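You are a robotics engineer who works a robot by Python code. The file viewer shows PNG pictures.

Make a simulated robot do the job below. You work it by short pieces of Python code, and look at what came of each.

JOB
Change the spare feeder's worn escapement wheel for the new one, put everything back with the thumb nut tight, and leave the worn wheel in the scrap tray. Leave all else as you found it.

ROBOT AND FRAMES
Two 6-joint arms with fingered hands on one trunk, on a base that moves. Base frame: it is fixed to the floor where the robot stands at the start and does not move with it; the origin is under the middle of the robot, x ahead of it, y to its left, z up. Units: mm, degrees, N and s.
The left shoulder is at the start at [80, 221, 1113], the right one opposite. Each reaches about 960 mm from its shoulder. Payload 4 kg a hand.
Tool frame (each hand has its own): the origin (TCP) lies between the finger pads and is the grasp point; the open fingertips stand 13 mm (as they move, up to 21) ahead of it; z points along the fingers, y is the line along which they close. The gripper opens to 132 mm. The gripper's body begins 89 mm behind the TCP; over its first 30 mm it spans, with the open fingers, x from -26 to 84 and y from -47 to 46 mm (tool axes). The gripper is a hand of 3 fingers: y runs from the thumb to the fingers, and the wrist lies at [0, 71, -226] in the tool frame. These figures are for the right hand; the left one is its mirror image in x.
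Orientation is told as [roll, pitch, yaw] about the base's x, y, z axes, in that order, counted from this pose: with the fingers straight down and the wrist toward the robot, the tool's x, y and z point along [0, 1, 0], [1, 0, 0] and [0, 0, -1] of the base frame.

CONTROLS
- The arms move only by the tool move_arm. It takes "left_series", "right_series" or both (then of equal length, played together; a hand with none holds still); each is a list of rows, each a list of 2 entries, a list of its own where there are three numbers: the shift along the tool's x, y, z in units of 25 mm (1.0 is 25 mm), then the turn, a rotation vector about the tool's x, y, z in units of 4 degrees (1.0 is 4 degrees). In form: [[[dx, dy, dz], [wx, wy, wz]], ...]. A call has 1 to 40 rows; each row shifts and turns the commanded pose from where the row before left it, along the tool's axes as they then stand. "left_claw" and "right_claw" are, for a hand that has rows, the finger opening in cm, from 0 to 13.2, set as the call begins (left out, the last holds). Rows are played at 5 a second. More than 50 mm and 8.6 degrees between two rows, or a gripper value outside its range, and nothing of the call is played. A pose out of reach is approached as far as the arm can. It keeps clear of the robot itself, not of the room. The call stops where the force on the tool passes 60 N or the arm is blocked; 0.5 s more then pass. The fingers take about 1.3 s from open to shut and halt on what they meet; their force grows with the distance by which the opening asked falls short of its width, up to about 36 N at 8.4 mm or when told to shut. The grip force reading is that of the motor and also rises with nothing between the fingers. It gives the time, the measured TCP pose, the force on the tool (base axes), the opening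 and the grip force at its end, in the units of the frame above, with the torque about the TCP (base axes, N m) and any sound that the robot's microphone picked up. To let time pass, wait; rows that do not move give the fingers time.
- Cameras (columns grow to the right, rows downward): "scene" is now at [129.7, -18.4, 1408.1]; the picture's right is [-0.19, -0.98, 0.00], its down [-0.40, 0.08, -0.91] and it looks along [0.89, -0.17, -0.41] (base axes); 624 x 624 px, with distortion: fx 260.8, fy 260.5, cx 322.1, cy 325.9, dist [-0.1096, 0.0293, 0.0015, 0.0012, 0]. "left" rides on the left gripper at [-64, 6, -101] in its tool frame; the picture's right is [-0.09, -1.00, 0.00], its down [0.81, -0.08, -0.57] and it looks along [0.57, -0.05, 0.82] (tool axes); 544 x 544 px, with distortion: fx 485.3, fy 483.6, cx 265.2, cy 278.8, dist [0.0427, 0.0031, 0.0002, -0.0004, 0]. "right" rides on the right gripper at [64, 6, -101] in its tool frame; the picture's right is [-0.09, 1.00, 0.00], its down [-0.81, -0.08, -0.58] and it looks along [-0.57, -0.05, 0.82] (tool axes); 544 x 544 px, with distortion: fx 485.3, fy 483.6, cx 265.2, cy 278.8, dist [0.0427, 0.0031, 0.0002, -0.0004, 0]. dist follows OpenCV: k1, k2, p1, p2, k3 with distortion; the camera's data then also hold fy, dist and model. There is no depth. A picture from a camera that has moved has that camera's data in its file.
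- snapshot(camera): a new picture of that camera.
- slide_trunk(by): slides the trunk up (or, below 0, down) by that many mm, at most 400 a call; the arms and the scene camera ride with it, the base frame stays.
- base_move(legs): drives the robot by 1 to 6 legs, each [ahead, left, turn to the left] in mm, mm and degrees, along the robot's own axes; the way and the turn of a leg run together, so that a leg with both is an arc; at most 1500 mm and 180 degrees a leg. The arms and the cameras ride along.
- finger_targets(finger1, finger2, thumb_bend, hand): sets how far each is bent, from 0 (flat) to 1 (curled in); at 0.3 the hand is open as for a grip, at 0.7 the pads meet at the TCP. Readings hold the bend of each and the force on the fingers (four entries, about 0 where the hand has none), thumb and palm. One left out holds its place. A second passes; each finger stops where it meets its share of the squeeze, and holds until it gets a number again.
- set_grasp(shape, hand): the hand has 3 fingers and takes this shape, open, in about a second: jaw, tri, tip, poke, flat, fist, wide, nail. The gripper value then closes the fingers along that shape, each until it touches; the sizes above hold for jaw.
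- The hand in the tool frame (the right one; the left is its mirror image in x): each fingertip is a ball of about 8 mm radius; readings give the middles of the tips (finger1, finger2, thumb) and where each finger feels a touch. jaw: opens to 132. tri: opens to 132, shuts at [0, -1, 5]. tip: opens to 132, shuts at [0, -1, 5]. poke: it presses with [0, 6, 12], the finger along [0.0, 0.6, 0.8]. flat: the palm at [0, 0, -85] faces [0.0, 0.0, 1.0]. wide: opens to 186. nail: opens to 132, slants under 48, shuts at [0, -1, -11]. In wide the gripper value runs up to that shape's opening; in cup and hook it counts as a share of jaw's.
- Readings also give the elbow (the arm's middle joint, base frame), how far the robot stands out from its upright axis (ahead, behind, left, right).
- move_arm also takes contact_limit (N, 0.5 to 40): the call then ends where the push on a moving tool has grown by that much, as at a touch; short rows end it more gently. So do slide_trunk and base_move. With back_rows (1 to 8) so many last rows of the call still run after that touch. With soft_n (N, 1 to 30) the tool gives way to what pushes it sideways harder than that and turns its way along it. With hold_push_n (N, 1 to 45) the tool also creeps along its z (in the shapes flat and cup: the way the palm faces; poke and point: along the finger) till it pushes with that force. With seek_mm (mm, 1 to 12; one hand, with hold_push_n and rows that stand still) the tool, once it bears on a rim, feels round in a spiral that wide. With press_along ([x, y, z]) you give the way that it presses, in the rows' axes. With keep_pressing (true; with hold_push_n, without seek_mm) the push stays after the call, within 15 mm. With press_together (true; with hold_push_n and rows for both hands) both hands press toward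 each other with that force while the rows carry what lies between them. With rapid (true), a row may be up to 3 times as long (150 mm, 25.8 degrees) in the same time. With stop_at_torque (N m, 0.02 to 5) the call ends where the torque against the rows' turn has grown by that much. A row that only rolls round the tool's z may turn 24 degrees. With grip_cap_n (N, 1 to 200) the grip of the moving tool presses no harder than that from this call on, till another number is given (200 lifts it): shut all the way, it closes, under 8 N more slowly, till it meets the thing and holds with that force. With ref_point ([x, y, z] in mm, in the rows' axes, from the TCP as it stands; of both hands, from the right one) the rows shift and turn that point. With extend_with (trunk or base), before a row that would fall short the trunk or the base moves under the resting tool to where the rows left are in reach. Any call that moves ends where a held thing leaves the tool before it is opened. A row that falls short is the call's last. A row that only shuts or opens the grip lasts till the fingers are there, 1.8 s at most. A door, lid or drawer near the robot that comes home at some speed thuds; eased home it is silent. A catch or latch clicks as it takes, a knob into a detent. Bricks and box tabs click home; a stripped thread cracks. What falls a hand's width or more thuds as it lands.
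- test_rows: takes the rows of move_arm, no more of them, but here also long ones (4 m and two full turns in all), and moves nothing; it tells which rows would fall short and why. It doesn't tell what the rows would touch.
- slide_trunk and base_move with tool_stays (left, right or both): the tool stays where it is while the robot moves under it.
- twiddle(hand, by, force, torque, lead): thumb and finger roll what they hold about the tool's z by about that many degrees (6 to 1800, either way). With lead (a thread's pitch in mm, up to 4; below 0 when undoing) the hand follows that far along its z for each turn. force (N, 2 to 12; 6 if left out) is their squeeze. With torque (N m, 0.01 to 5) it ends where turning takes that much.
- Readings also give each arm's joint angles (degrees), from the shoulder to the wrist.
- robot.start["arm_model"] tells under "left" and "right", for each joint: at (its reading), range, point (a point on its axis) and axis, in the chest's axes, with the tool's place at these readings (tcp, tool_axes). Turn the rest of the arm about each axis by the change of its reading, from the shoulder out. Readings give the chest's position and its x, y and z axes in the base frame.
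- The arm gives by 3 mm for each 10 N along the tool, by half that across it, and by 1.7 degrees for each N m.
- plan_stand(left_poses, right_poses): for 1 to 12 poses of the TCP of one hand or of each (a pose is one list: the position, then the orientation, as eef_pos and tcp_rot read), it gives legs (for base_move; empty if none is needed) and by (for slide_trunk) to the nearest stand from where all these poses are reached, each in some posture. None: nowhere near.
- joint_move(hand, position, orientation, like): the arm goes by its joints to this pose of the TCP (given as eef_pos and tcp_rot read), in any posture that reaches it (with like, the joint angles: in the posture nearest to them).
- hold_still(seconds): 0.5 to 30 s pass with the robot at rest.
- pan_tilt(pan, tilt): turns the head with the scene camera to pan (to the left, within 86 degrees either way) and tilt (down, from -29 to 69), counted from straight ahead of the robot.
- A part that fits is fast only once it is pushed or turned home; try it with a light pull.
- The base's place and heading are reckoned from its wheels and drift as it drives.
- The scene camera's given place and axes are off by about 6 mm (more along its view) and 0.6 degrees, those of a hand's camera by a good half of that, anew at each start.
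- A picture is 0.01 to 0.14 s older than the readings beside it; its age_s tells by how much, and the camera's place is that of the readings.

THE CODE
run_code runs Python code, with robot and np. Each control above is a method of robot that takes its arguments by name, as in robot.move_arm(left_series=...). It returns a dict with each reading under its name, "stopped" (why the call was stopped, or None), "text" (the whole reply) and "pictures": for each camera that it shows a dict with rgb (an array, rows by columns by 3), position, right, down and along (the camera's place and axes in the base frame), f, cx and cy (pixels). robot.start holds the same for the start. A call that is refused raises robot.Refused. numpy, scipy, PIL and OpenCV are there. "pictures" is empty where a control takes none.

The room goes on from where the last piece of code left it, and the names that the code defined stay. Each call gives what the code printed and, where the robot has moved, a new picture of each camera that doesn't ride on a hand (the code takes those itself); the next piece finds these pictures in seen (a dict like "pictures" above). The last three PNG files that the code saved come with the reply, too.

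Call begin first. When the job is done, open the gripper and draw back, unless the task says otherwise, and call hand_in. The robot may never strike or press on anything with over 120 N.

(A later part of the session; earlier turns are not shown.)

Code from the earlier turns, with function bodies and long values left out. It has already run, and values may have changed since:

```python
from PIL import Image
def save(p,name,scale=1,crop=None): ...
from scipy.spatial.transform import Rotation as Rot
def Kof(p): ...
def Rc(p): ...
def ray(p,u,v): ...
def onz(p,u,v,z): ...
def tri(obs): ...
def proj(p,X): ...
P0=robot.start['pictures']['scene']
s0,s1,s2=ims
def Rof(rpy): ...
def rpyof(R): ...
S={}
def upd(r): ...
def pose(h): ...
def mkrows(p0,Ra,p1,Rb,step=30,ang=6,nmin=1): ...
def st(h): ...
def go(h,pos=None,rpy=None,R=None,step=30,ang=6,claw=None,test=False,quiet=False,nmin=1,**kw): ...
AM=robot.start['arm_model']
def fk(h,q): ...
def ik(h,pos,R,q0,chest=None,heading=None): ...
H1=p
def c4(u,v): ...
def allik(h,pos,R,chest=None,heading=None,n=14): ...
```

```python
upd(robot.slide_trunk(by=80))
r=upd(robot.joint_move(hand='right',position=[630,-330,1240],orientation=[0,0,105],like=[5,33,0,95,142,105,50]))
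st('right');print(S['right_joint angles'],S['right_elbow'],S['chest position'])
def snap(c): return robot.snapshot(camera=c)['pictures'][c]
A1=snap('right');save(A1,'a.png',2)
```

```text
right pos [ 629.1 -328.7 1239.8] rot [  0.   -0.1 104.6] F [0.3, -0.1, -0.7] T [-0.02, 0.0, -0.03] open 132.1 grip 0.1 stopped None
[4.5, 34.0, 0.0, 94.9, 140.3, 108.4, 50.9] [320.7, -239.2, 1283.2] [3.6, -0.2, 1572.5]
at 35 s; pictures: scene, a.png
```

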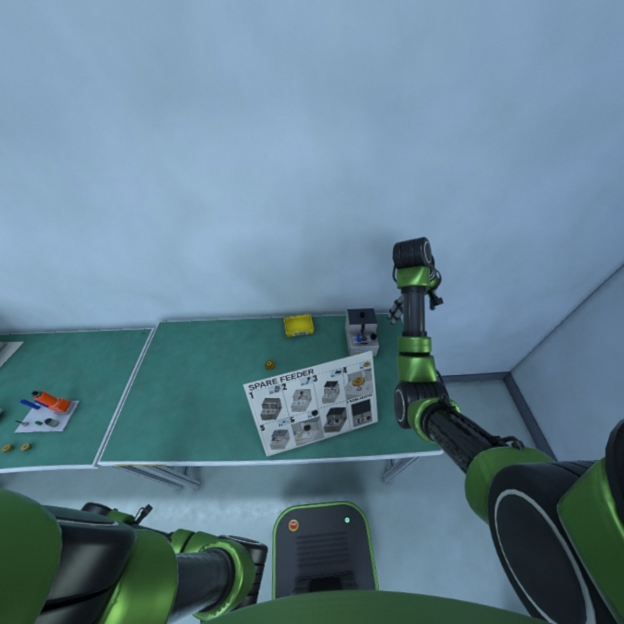

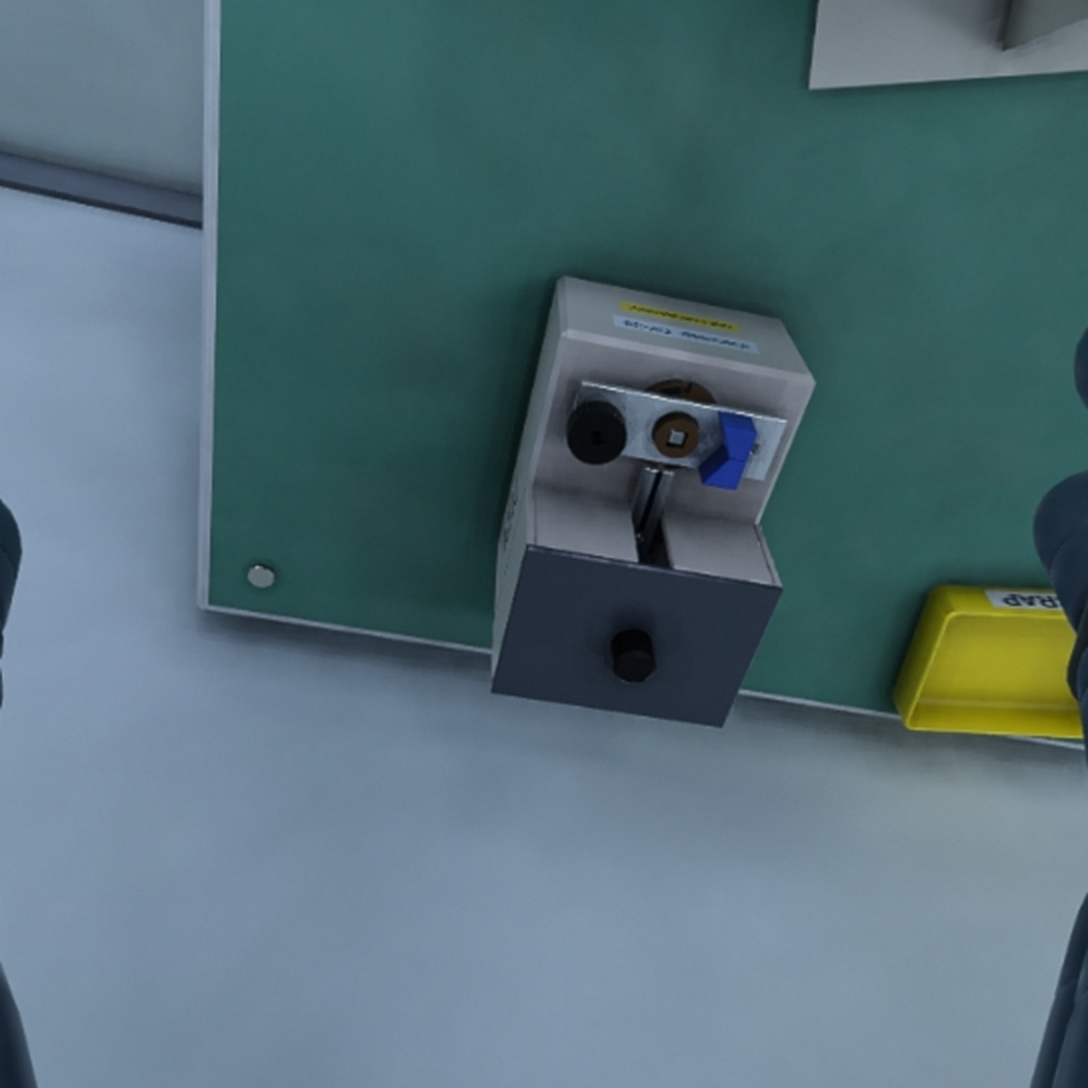

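```python
from PIL import ImageDraw
def view(p,name,box=None,scale=2,gamma=1.0,pts=None,tick=20):
    a=p['rgb'].astype(float)/255
    if gamma!=1: a=a**gamma
    im=Image.fromarray((a*255).astype(np.uint8))
    if box is None: box=(0,0,im.width,im.height)
    box=tuple(int(round(b)) for b in box)
    im=im.crop(box); im=im.resize((int(im.width*scale),int(im.height*scale)),Image.BICUBIC)
    d=ImageDraw.Draw(im)
    f=lambda u,v:((u-box[0]+.5)*scale,(v-box[1]+.5)*scale)
    for u in range(-(-box[0]//tick)*tick,box[2],tick):
        x,_=f(u,0); d.line([x,0,x,8],fill='yellow'); d.text((x+2,8),str(u),fill='yellow')
    for v in range(-(-box[1]//tick)*tick,box[3],tick):
        _,y=f(0,v); d.line([0,y,8,y],fill='yellow'); d.text((10,y-5),str(v),fill='yellow')
    if pts is not None:
        for u,v in pts:
            x,y=f(u,v); d.ellipse([x-1.5,y-1.5,x+1.5,y+1.5],fill='red')
    if name: im.save(name)
    return im
go('right',[700,-290,1130],[0,0,100],step=20)
print(S['right_joint angles'],S['right_elbow'])
A2=snap('right');view(A2,'a.png',scale=2,tick=50)
```

```text
right pos [ 701.8 -289.3 1129.6] rot [  0.2   0.1 100.5] F [0.3, -0.4, -0.4] T [-0.02, 0.03, -0.01] open 132.1 grip 0.0 stopped None
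[0.0, 39.1, 0.0, 66.1, 140.5, 95.1, 72.2] [346.6, -222.2, 1305.4]
at 37 s; pictures: scene, a.png
```

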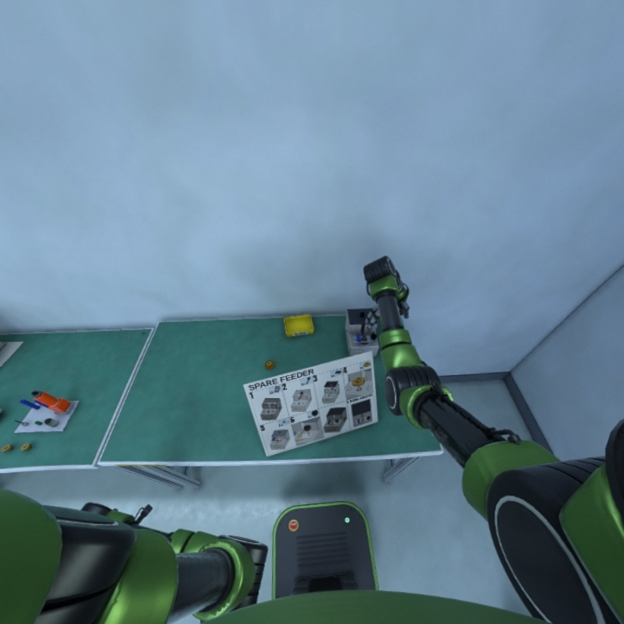

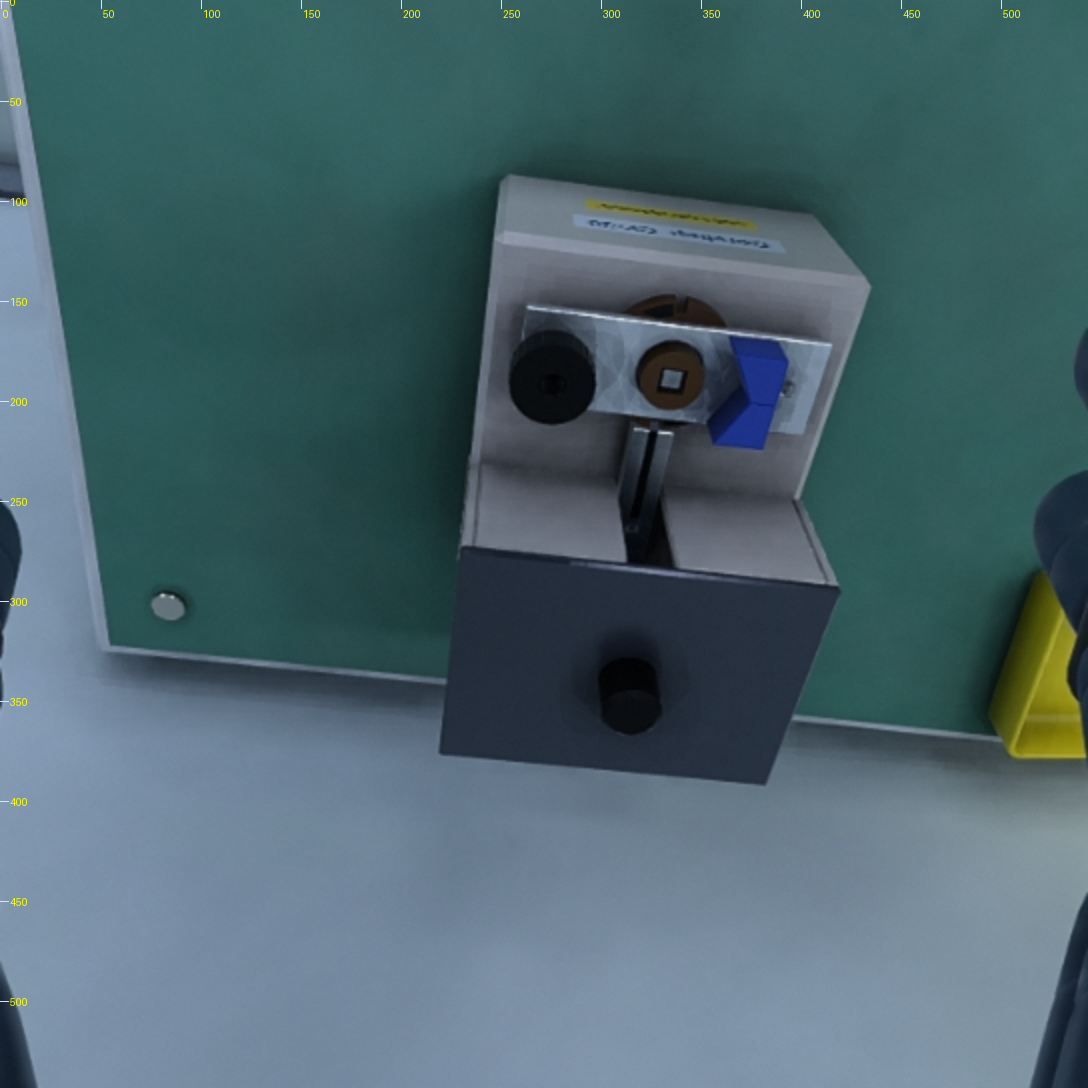

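```python
go('right',[745,-400,1100],[0,0,125],step=20)
print(S['right_joint angles'],S['right_elbow'])
A3=snap('right');view(A3,'a.png',scale=2,tick=50)
for n,a,b in [('spindle',(677,437),(673,379)),('nut',(598,438),(553,384)),('lidFR',(528,545),(461,546)),('lidFL',(781,587),(839,588)),('lidBR',(492,692),(440,753)),('lidBL',(723,727),(767,785)),('plateFR',(582,381),(527,306)),('plateFL',(786,420),(831,343)),('tabletBR',(200,607),(104,650)),('stud',(261,576),(168,606)),('deckFL',(815,381),(871,286)),('baseFR',(565,277),(509,175))]:
    print(n,tri([(A1,a[0]/2-.5,a[1]/2-.5),(A2,b[0]/2-.5,b[1]/2-.5)]))
```

```text
right pos [ 744.6 -401.3 1100. ] rot [ -0.1   0.  124.7] F [0.0, -1.0, 0.0] T [0.05, 0.01, 0.02] open 132.1 grip 0.1 stopped None
[11.2, 44.3, 0.0, 51.7, 151.0, 67.5, 48.6] [363.0, -279.1, 1327.5]
spindle (array([ 770.78, -235.42,  924.8 ]), [0.2, 0.2])
nut (array([ 763.48, -277.45,  952.45]), [0.11, 0.11])
lidFR (array([ 807.16, -302.18,  981.13]), [0.37, 0.37])
lidFL (array([ 742.13, -227.14, 1081.64]), [0.25, 0.25])
lidBR (array([ 897.27, -305.48,  982.64]), [0.75, 0.75])
lidBL (array([ 888.89, -190.65,  996.09]), [0.92, 0.92])
plateFR (array([ 747.58, -286.98,  929.78]), [0.27, 0.27])
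plateFL (array([ 750.09, -189.28,  933.25]), [0.66, 0.66])
tabletBR (array([ 993.49, -492.18,  830.86]), [1.39, 1.39])
stud (array([ 950.89, -450.11,  843.37]), [0.79, 0.79])
deckFL (array([ 735.87, -175.98,  916.82]), [0.82, 0.82])
baseFR (array([ 727.86, -296.02,  849.52]), [0.08, 0.08])
at 39 s; pictures: scene, a.png
```

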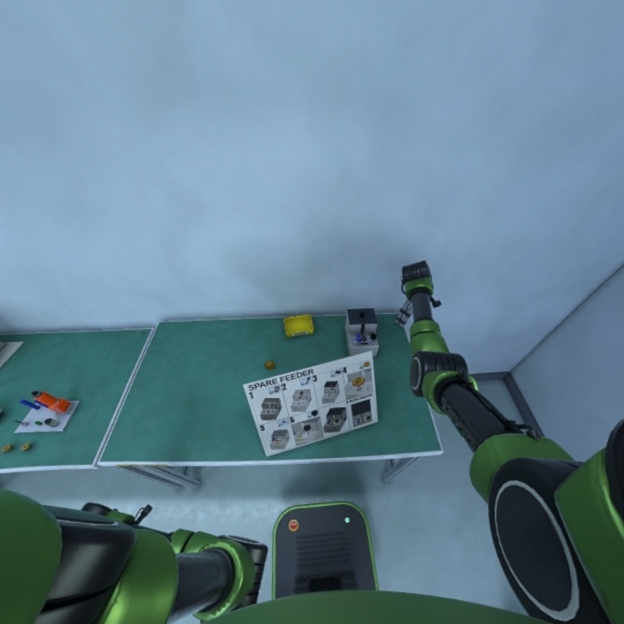

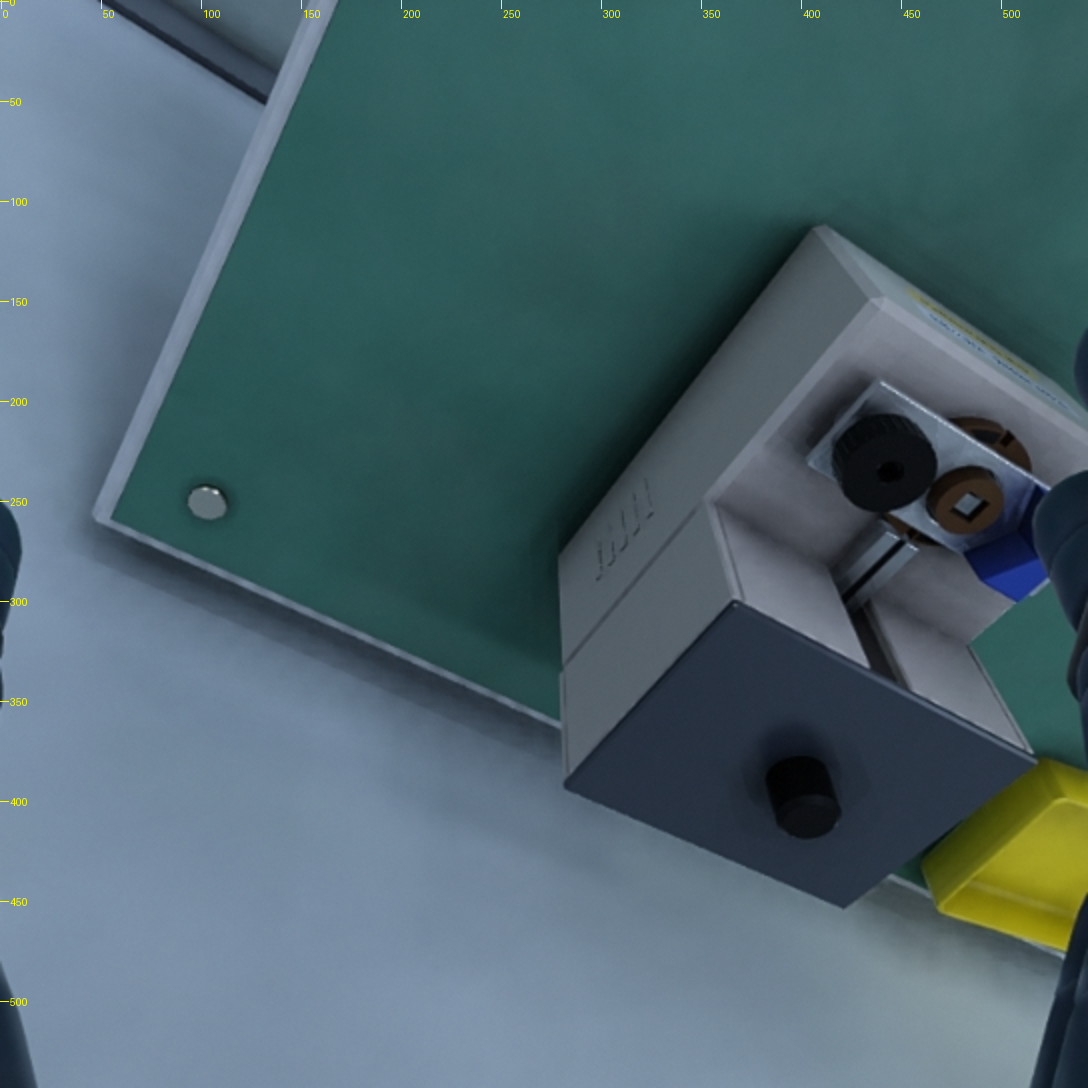

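```python
def h2(p,a): return (p,a[0]/2-.5,a[1]/2-.5)
for n,a,b,c in [('spindle',(677,437),(673,379),(968,506)),('nut',(598,438),(553,384),(890,471)),('lidFR',(528,545),(461,546),(735,601)),('lidBR',(492,692),(440,753),(564,787)),('lidBL',(723,727),(767,785),(845,908)),('plateFR',(582,381),(527,306),(882,381)),('stud',(261,576),(168,606),(207,503)),('baseFR',(565,277),(509,175),(821,225)),('deckFR',(565,333),(502,239),(877,302)),('deckBR',(533,484),(478,461),(712,499)),('knob',(634,663),(632,708),(808,810))]:
    print(n,tri([h2(A1,a),h2(A2,b),h2(A3,c)]))
view(A2,None,(270,80,410,140),8).rotate(180).save('a.png')
view(A2,'b.png',(240,130,430,260),6,gamma=.7)
```

```text
spindle (array([ 761.5 , -239.89,  945.73]), [1.19, 0.49, 0.94])
nut (array([ 759.65, -278.29,  960.75]), [0.64, 0.28, 0.38])
lidFR (array([ 806.34, -302.15,  983.07]), [0.81, 0.07, 0.85])
lidBR (array([ 896.04, -305.5 ,  984.29]), [1.0, 0.56, 0.57])
lidBL (array([ 900.01, -185.86,  985.26]), [1.14, 1.0, 0.35])
plateFR (array([ 743.61, -287.62,  940.33]), [1.03, 0.35, 0.68])
stud (array([ 946.14, -447.88,  850.06]), [1.45, 0.5, 1.0])
baseFR (array([ 727.61, -295.98,  851.01]), [0.31, 0.1, 0.39])
deckFR (array([ 728.58, -297.19,  925.05]), [1.25, 0.62, 0.65])
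deckBR (array([ 807.08, -299.59,  926.67]), [0.31, 0.38, 0.12])
knob (array([ 853.17, -243.94,  999.55]), [1.23, 0.97, 0.39])
at 39 s; pictures: a.png, b.png
```

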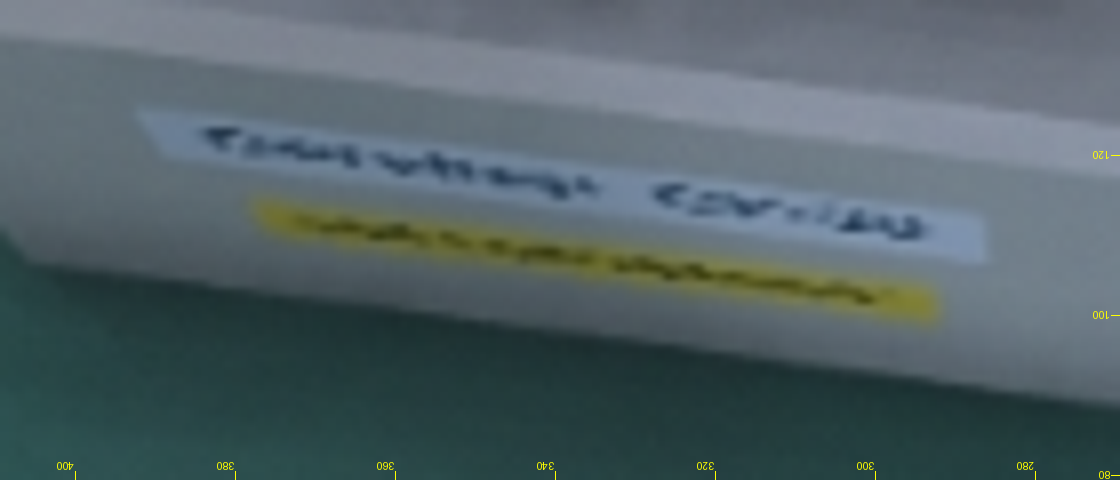

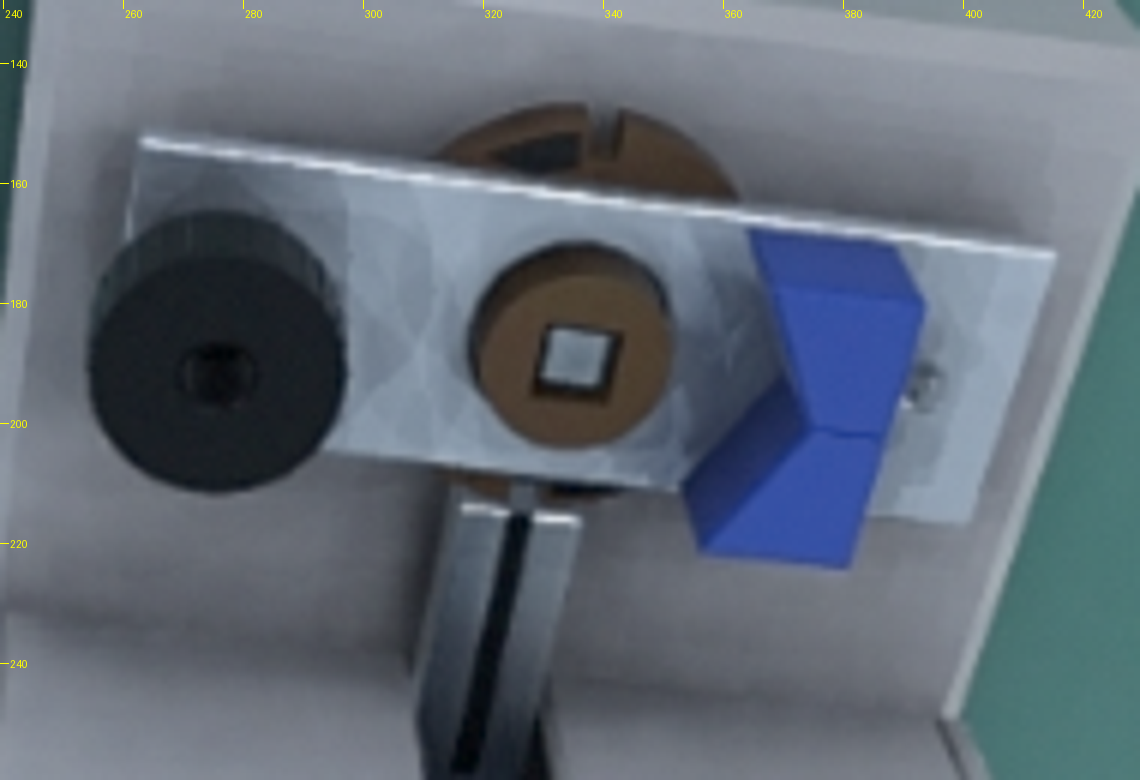

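```python
print('foot corner',onz(A1,405,44,850), onz(A1,543,35,850))
go('right',[630,-330,1240],[0,0,105],step=25)
r=upd(robot.base_move(legs=[[50,640,0]])); print(r['stopped'],S['robot x, y, heading']); st('right'); st('left')
upd(robot.pan_tilt(pan=-25,tilt=52))
H2=snap('scene'); view(H2,'a.png',(180,200,480,500),3.5)
A4=snap('right');view(A4,'b.png',scale=2,tick=50)
```

```text
foot corner [ 624.86 -200.87  850.  ] [600.01 -81.67 850.  ]
right pos [ 629.6 -329.2 1242.9] rot [  0.1   0.1 105.1] F [-0.5, -0.1, -0.6] T [0.0, 0.01, -0.01] open 132.1 grip 0.0 stopped None
None [56.9, 661.2, -0.7]
right pos [ 678.7  320.5 1242.7] rot [  0.1   0.  104.4] F [0.6, -0.4, 0.7] T [0.04, 0.0, 0.01] open 132.1 grip 0.0 stopped None
left pos [ 204.3 1199.2  933.4] rot [ 10.1 -25.8  48.9] F [-0.9, 0.1, 0.1] T [0.0, 0.01, 0.01] open 132.1 grip 0.1 stopped None
at 47 s; pictures: scene, a.png, b.png
```

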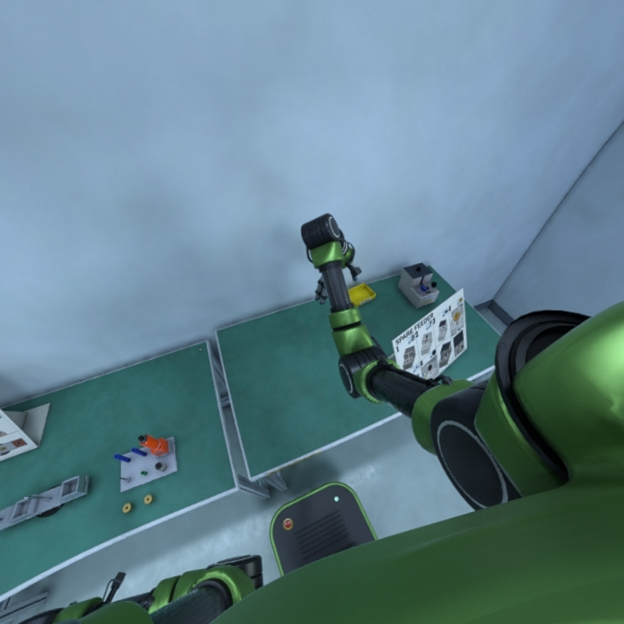

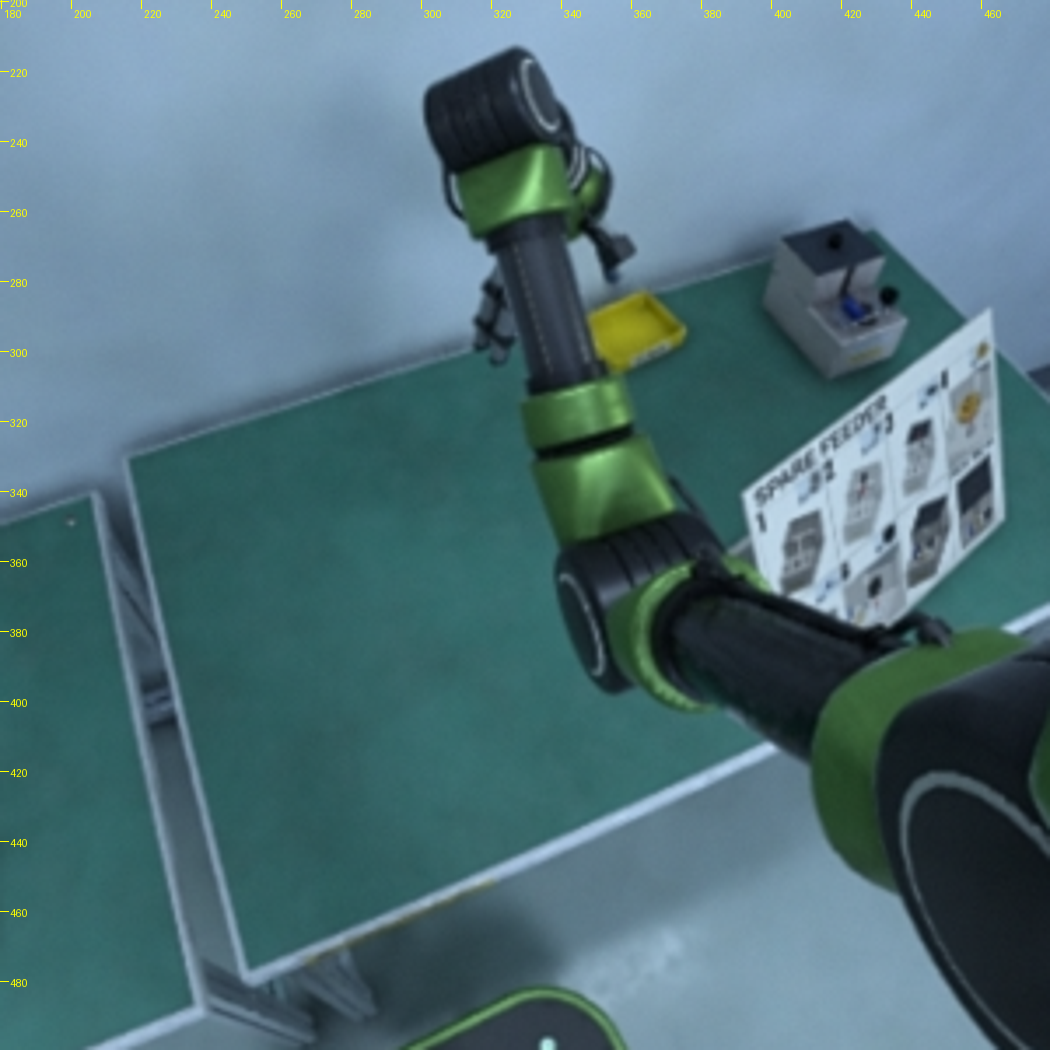

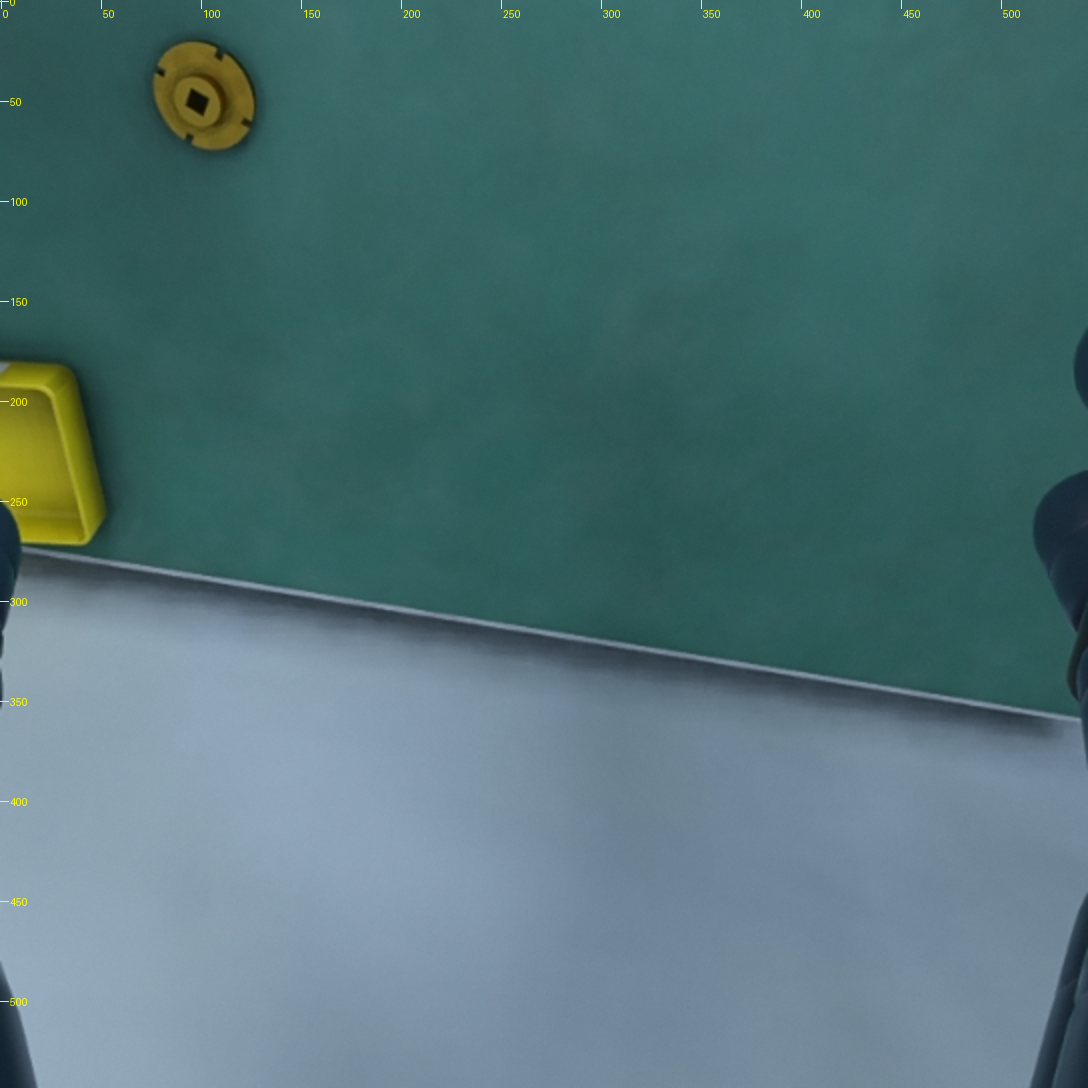

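```python
print(onz(A4,98.5,50,868), onz(A4,102,47.5,854))
print('board TL now',onz(H2,180+742/3.5,200+494/3.5,1120))
def segdist(P,a,b):
    t=np.clip((P-a)@(b-a)/((b-a)@(b-a)),0,1);return np.linalg.norm(P-(a+t[:,None]*(b-a)),axis=1).min()
BD=np.array([[494,198,1121],[585,-215,1121],[440,-247,850],[349,168,850]],float)
def boardpts(off=(0,0,0)):
    u,v=np.meshgrid(np.linspace(0,1,60),np.linspace(0,1,40));u=u.ravel()[:,None];v=v.ravel()[:,None]
    return (BD[0]*(1-u)+BD[1]*u)*(1-v)+(BD[3]*(1-u)+BD[2]*u)*v+np.array(off)
BP=boardpts()
def clr(h,pos,rpy,chest=None,heading=None,q0=None):
    q,e,pts=ik(h,pos,Rof(rpy),S[h+'_joint angles'] if q0 is None else q0,chest,heading)
    R=Rof(rpy);pos=np.array(pos,float)
    cam=pos+R@np.array([64 if h=='right' else -64,6,-101])
    print(pos,rpy,'q',q,'err %.1f'%e,'upper %.0f fore %.0f hand %.0f cam %.0f'%(segdist(BP,pts[1],pts[3]),segdist(BP,pts[3],pts[5]),segdist(BP,pts[5],pos),np.linalg.norm(BP-cam,axis=1).min()))
    return q
c=np.array(S['chest position'])
for cz in (1450,1400,1350):
  for yaw in (90,110,130):
    clr('right',[730,170,865],[0,0,yaw],chest=[c[0],c[1],cz])
```

```text
[723.02 176.58 868.  ] [723.52 175.88 854.  ]
board TL now [ 493.21  207.41 1120.  ]
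[730. 170. 865.] [0, 0, 90] q [ 17.48  54.42   0.    12.1  135.47  60.26  92.5 ] err 4.3 upper 205 fore 138 hand 237 cam 218
[730. 170. 865.] [0, 0, 110] q [ 18.54  43.04   0.    34.32 142.96  55.59  66.11] err 0.0 upper 193 fore 111 hand 217 cam 215
[730. 170. 865.] [0, 0, 130] q [ 20.34  37.98   0.    43.58 155.34  48.    39.92] err 0.0 upper 198 fore 94 hand 194 cam 219
[730. 170. 865.] [0, 0, 90] q [ 17.45  45.7    0.    37.98 140.45  73.49  79.87] err 0.0 upper 175 fore 116 hand 242 cam 218
[730. 170. 865.] [0, 0, 110] q [ 18.54  39.54   0.    49.28 146.73  64.98  58.53] err 0.0 upper 186 fore 107 hand 217 cam 215
[730. 170. 865.] [0, 0, 130] q [ 20.34  35.87   0.    55.73 158.36  57.25  34.96] err 0.0 upper 192 fore 95 hand 194 cam 219
[730. 170. 865.] [0, 0, 90] q [ 17.44  43.8    0.    49.92 141.86  81.32  73.43] err 0.0 upper 171 fore 117 hand 242 cam 218
[730. 170. 865.] [0, 0, 110] q [ 18.54  38.93   0.    58.71 148.57  72.43  53.47] err 0.0 upper 180 fore 112 hand 217 cam 215
[730. 170. 865.] [0, 0, 130] q [ 20.34  35.78   0.    64.21 160.01  65.1   31.56] err 0.0 upper 183 fore 101 hand 194 cam 219
at 47 s; pictures: none, as the robot has not moved
```

```python
upd(robot.slide_trunk(by=-190)); st('right'); st('left')
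go('right',[690,200,1000],[0,0,100],step=20)
ims=[]
for shp in ('tri','tip','nail'):
    upd(robot.set_grasp(shape=shp,hand='right'))
    for o in (4.0,2.0):
        upd(robot.move_arm(right_series=[[[0,0,0],[0,0,0]]]*5,right_claw=o))
        print(shp,o,S['right_opening'],S['right_fingertips'],S['right_bend'])
    ims.append(snap('right')['rgb'])
Image.fromarray(np.hstack(ims)).save('a.png')
```

```text
right pos [ 677.5  320.5 1053.7] rot [  0.    0.1 104.4] F [0.1, 0.3, -0.2] T [0.0, 0.0, -0.05] open 132.1 grip 0.0 stopped None
left pos [ 203.7 1198.5  743.2] rot [ 10.1 -25.8  48.9] F [-0.4, 1.1, -0.2] T [0.01, -0.01, 0.0] open 132.1 grip 0.1 stopped None
right pos [691.4 199.7 999.7] rot [  0.    0.1 100.1] F [-0.4, -0.1, 0.3] T [0.02, 0.02, 0.02] open 132.1 grip 0.0 stopped None
tri 4.0 39.8 [[11.7, 27.7, 5.2], [-12.1, 28.2, 5.1], [-0.2, -29.6, 3.5]] [0.58, 0.58, 0.58]
tri 2.0 19.5 [[13.1, 16.9, 5.0], [-12.4, 16.8, 4.7], [-0.5, -20.1, 4.1]] [0.64, 0.64, 0.64]
tip 4.0 41.1 [[12.1, 29.1, 4.8], [-11.8, 27.6, 4.9], [-0.1, -28.8, 3.8]] [0.58, 0.58, 0.58]
tip 2.0 20.8 [[12.3, 18.0, 5.6], [-11.9, 18.1, 4.2], [0.2, -19.2, 3.8]] [0.64, 0.64, 0.64]
nail 4.0 39.6 [[11.2, 27.3, -10.7], [-12.1, 27.7, -10.4], [-0.9, -28.9, -11.5]] [0.62, 0.62, 0.48]
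nail 2.0 19.5 [[11.7, 18.1, -11.0], [-11.5, 18.6, -10.8], [-0.2, -19.4, -12.5]] [0.7, 0.7, 0.49]
at 68 s; pictures: scene, a.png
```

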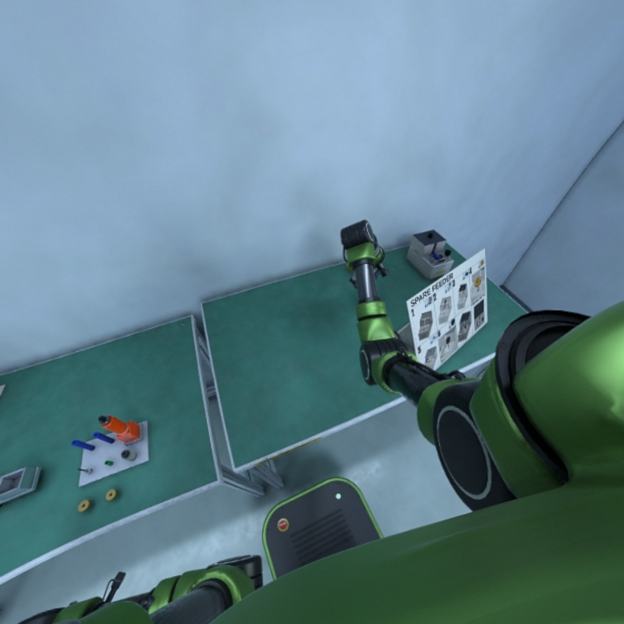

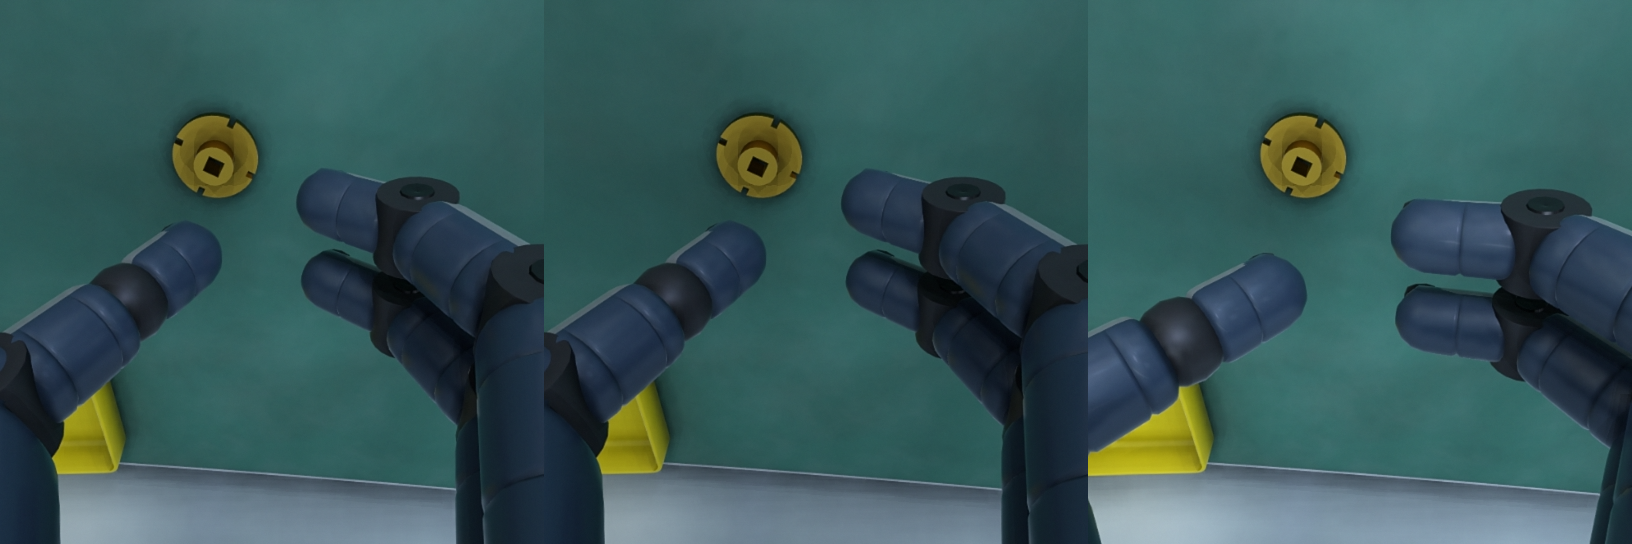

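```python
upd(robot.set_grasp(shape='tip',hand='right'))
go('right',[700,185,930],[0,0,100],step=15,claw=7)
B1=snap('right')
go('right',[750,200,930],[0,0,100],step=15)
B2=snap('right')
go('right',[722,178,900],[0,0,110],step=15)
B3=snap('right')
def around(p,X,name=None,half=70,scale=4,**k):
    u,v=proj(p,X)[0]; return view(p,name,(u-half,v-half,u+half,v+half),scale,**k)
def hcat(ims,name):
    W=sum(i.width for i in ims);H=max(i.height for i in ims);o=Image.new('RGB',(W,H));x=0
    for i in ims:o.paste(i,(x,0));x+=i.width
    o.save(name)
hcat([around(p,[723,176,858],half=85,scale=3.5,gamma=.8) for p in (B1,B2,B3)],'a.png')
```

```text
right pos [698.9 186.6 929.9] rot [ 0.  -0.1 99.9] F [0.1, 0.6, 0.4] T [0.01, 0.0, -0.01] open 54.6 grip 0.1 stopped None
right pos [750.7 199.9 930.5] rot [ 0.1  0.  99.9] F [-0.8, -0.7, -0.2] T [0.02, -0.01, -0.01] open 69.4 grip 0.1 stopped None
right pos [721.1 178.3 897.8] rot [  0.    0.  110.1] F [0.7, 0.3, -0.1] T [0.04, -0.02, 0.0] open 69.4 grip 0.1 stopped None
at 73 s; pictures: scene, a.png
```

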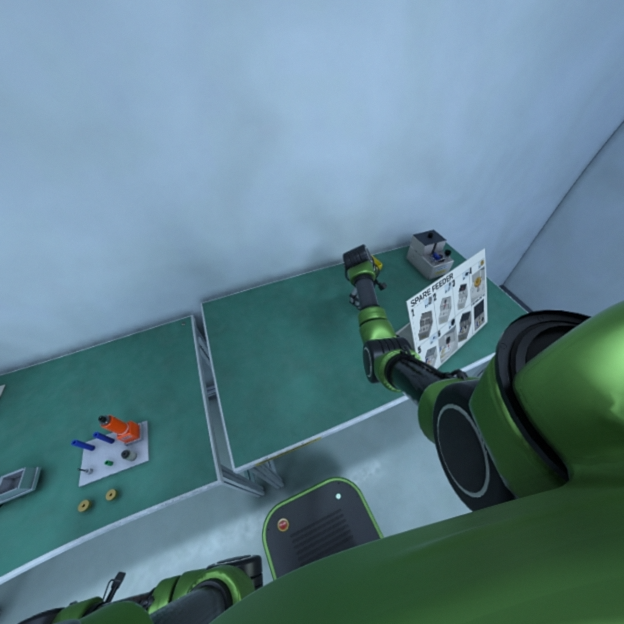

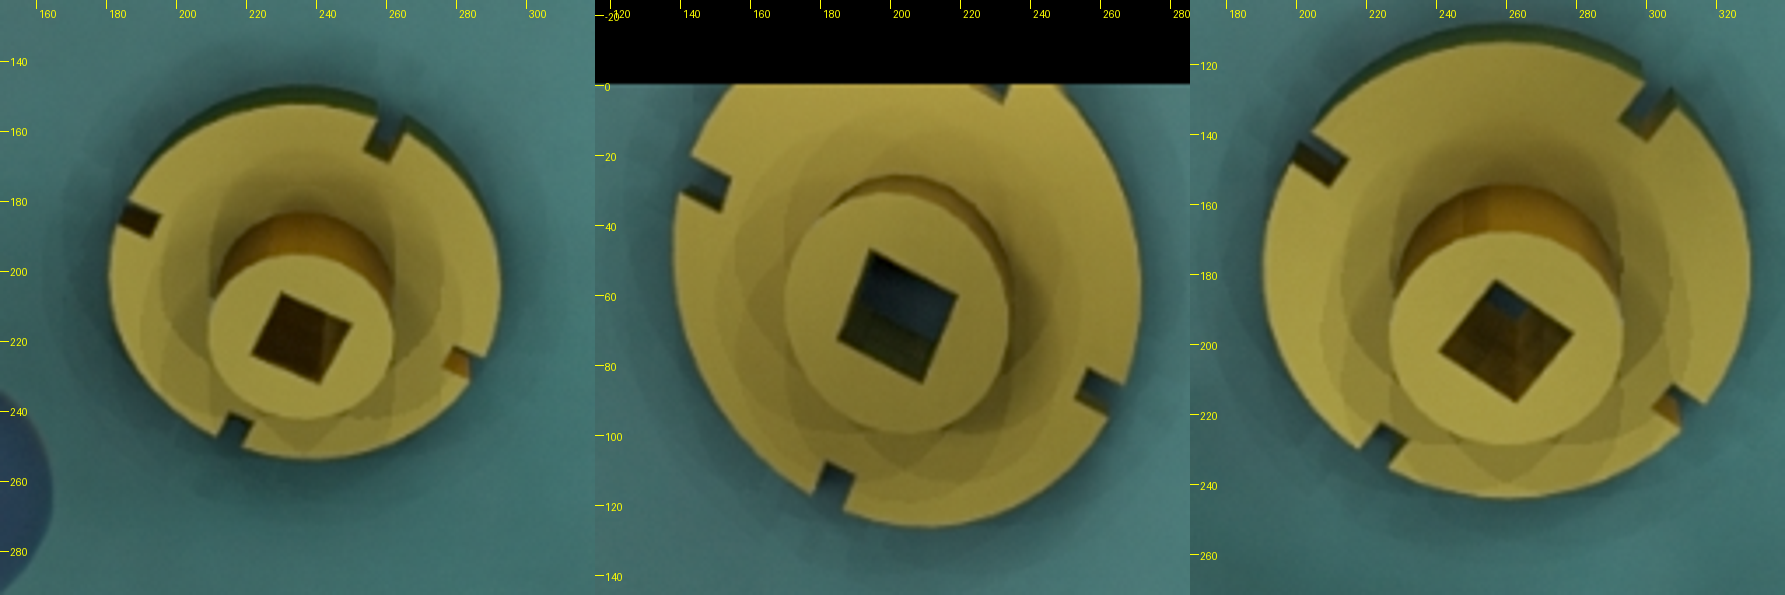

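```python
def unpick(p,X,half,scale,x,y):
    u,v=proj(p,X)[0]; return (p,int(round(u-half))+x/scale-.5,int(round(v-half))+y/scale-.5)
X=[723,176,858]
def P3(a,b,c):
    return tri([unpick(B1,X,85,3.5,*a),unpick(B2,X,85,3.5,b[0]-595,b[1]),unpick(B3,X,85,3.5,c[0]-1190,c[1])])
sq=[P3((281,292),(869,249),(1495,279)),P3((353,324),(959,295),(1574,333)),P3((320,384),(923,383),(1516,403)),P3((251,354),(837,339),(1438,351))]
for s in sq: print(s)
sq=np.array([s[0] for s in sq]);print(sq.mean(0),[(round(np.linalg.norm(sq[i]-sq[i-1]),2),round(np.degrees(np.arctan2(*(sq[i]-sq[i-1])[1::-1]))%90,1)) for i in range(4)])
n1=P3((128,202),(691,155),(1311,132));n2=P3((486,357),(1125,386),(1705,404));n3=P3((242,447),(843,510),(1388,467))
print(n1,n2,n3,np.linalg.norm(n1[0]-n2[0]))
z=sq[:,2].mean()
print('hub dia',np.linalg.norm(onz(*unpick(B3,X,85,3.5,1390-1190,335),z)-onz(*unpick(B3,X,85,3.5,1623-1190,335),z)))
```

```text
(array([716.69, 174.74, 868.56]), [0.39, 0.18, 0.4])
(array([719.84, 182.57, 868.39]), [0.44, 0.23, 0.34])
(array([727.58, 179.45, 868.3 ]), [0.46, 0.22, 0.35])
(array([724.43, 171.73, 868.37]), [0.38, 0.16, 0.35])
[722.14 177.12 868.4 ] [(np.float64(8.3), np.float64(68.7)), (np.float64(8.44), np.float64(68.1)), (np.float64(8.34), np.float64(68.0)), (np.float64(8.33), np.float64(67.8))]
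(array([712.33, 157.41, 858.1 ]), [0.49, 0.24, 0.41]) (array([729.02, 198.3 , 856.77]), [0.39, 0.2, 0.33]) (array([743.29, 170.48, 857.19]), [0.53, 0.2, 0.49]) 44.18317258990988
hub dia 19.772876916107755
at 73 s; pictures: none, as the robot has not moved
```

```python
Z0=[[0,0,0],[0,0,0]]
def still(h='right',n=3,**kw):
    return upd(robot.move_arm(**{h+'_series':[Z0]*n},**kw))
def tips(h='right'):
    p,R=pose(h); return np.array(S[h+'_fingertips'])@R.T+p
WN=np.array([722.1,177.1])
Rg=Rof([0,0,100]); off=Rg@np.array([0,1.8,0])
tg=np.r_[WN-off[:2],880]
go('right',tg,[0,0,100],step=10)
r=go('right',np.r_[tg[:2],858],[0,0,100],step=1,contact_limit=2)
print(r['text']); print(tips())
```

```text
right pos [722.  172.  881.8] rot [ -0.1   0.2 100.3] F [-0.5, -0.5, 0.3] T [0.04, 0.0, -0.03] open 69.4 grip 0.1 stopped None
right pos [722.8 176.7 864.8] rot [ 0.   0.  99.8] F [0.4, 0.4, 1.1] T [0.02, 0.0, -0.01] open 69.7 grip 0.0 stopped stopped in row 19 (right hand): the force on the tool changed by as much as was asked; the commanded pose now lies on the row's line, as far along as the tool got
t: 78.6
left_eef_pos: [203.1, 1198.3, 742.5]
left_tcp_rot: [10.1, -25.8, 48.9]
left_ft_force: [0.9, 0.1, 0.5]
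left_torque: [-0.03, 0.0, -0.03]
left_opening: 132.1
left_finger_force: 0.1
left_shape: jaw
left_bend: [0.3, 0.3, 0.3]
left_finger forces: [0.0, 0.0, 0.1, 0.0, 0.1, 0.0]
left_fingertips: [[-11.5, 74.3, 5.3], [12.4, 74.2, 5.1], [-0.3, -74.8, 4.7]]
left_joint angles: [75.6, -15.5, 0.0, 105.8, -13.4, -100.0, -21.6]
left_elbow: [119.7, 819.2, 1009.2]
right_eef_pos: [722.8, 176.7, 864.8]
right_tcp_rot: [0.0, 0.0, 99.8]
right_ft_force: [0.4, 0.4, 1.1]
right_torque: [0.02, 0.0, -0.01]
right_opening: 69.7
right_finger_force: 0.0
right_shape: tip
right_bend: [0.49, 0.49, 0.49]
right_finger forces: [0.1, 0.2, 0.0, 0.0, 0.0, 0.1]
right_fingertips: [[12.0, 42.9, 5.4], [-11.6, 42.1, 5.4], [-0.2, -44.2, 3.1]]
right_joint angles: [17.5, 38.7, 0.0, 54.2, 143.9, 74.4, 66.1]
right_elbow: [382.7, 356.4, 1111.4]
right joints allow a turn about the tool's z of: [40.0, -30.0]
trunk travel left (down, up): [-634.0, 206.0]
robot x, y, heading: [56.9, 661.1, -0.7]
stands out: [720.0, 290.0, 615.0, 549.0]
chest position: [57.0, 659.5, 1381.1]
chest axes: [[0.9999, -0.0147, -0.0021], [0.0147, 0.9999, 0.0003], [0.0021, -0.0003, 1.0]]
head pan, tilt: [-25.0, 52.0]
stopped in row 19 (right hand): the force on the tool changed by as much as was asked; the commanded pose now lies on the row's line, as far along as the tool got
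[[703.67 216.93 859.4 ]
 [727.06 220.16 859.4 ]
 [730.52 133.18 861.7 ]]
at 79 s; pictures: scene
```

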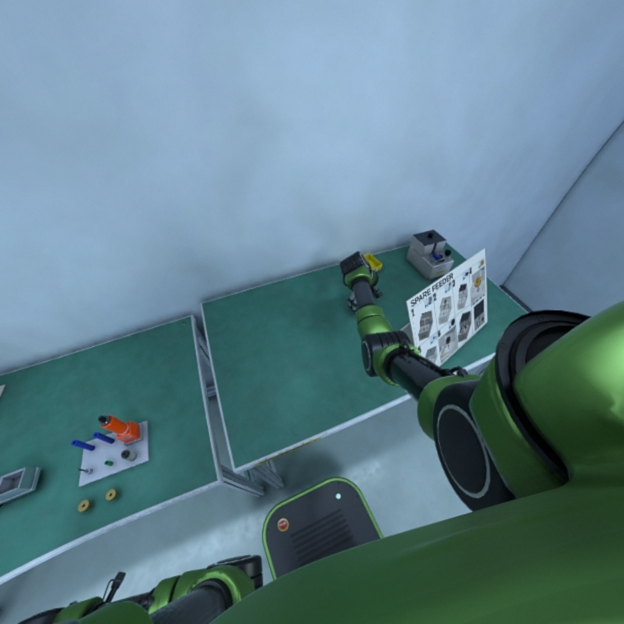

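```python
def rel(h,d=(0,0,0),dyaw=0,n=1,pad=0,quiet=False,claw=None,**kw):
    p,R=pose(h)
    rows=mkrows(p,R,p+np.array(d,float),Rot.from_euler('z',dyaw,degrees=True).as_matrix()@R,40,7,n)+[Z0]*pad
    a={h+'_series':rows}
    if claw is not None:a[h+'_claw']=claw
    r=upd(robot.move_arm(**a,**kw))
    if not quiet: st(h)
    return r
rel('right',(0,0,6),n=2)
for d in [(0,0,0),(0,0,0),(0,-1,0),(0,-1,0),(0,1,0),(0,1,0),(1,0,0),(1,0,0),(-1,0,0),(-1,0,0)]:
    print(d,end=' ');rel('right',d,pad=1)
p=snap('right');view(p,'a.png',scale=2,tick=50,pts=proj(p,np.vstack([tips(),sq])))
```

```text
right pos [723.8 175.9 870.3] rot [-0.1  0.1 99.8] F [-0.4, -0.1, -0.3] T [0.03, -0.02, 0.01] open 69.8 grip 0.2 stopped None
(0, 0, 0) right pos [723.8 175.8 870.2] rot [-0.1  0.1 99.8] F [-0.7, -0.4, -0.3] T [0.01, -0.04, 0.02] open 69.8 grip 0.0 stopped None
(0, 0, 0) right pos [723.8 175.8 870.2] rot [-0.1  0.1 99.8] F [-0.6, -0.6, 0.6] T [0.02, -0.02, -0.01] open 69.8 grip 0.1 stopped None
(0, -1, 0) right pos [722.1 175.4 870.5] rot [-0.1  0.1 99.8] F [-0.5, -1.0, -0.8] T [-0.01, -0.01, -0.02] open 69.8 grip 0.1 stopped None
(0, -1, 0) right pos [722.5 174.7 870.8] rot [-0.1  0.1 99.8] F [-0.1, 0.0, 0.1] T [0.05, -0.02, -0.01] open 69.8 grip 0.2 stopped None
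(0, 1, 0) right pos [722.5 174.7 870.8] rot [-0.1  0.1 99.8] F [-0.2, -0.1, 0.3] T [0.03, -0.03, 0.01] open 69.8 grip 0.1 stopped None
(0, 1, 0) right pos [723.4 174.5 872.1] rot [-0.1  0.1 99.8] F [-0.6, 1.0, -0.2] T [0.02, 0.0, 0.03] open 69.8 grip 0.1 stopped None
(1, 0, 0) right pos [723.4 175.5 871.4] rot [-0.1  0.1 99.8] F [0.4, 0.3, 0.7] T [-0.03, -0.01, -0.01] open 69.8 grip 0.1 stopped None
(1, 0, 0) right pos [724.5 176.3 871.8] rot [-0.1  0.1 99.8] F [-0.1, 0.0, -0.3] T [0.02, -0.03, -0.02] open 69.8 grip 0.1 stopped None
(-1, 0, 0) right pos [721.9 174.9 870.5] rot [-0.1  0.1 99.8] F [-0.4, 0.2, 0.2] T [0.02, 0.0, 0.0] open 69.8 grip 0.1 stopped None
(-1, 0, 0) right pos [723.8 174.5 871.8] rot [-0.1  0.1 99.8] F [0.5, 0.9, -1.4] T [-0.01, 0.0, -0.01] open 69.8 grip 0.1 stopped None
at 85 s; pictures: scene, a.png
```

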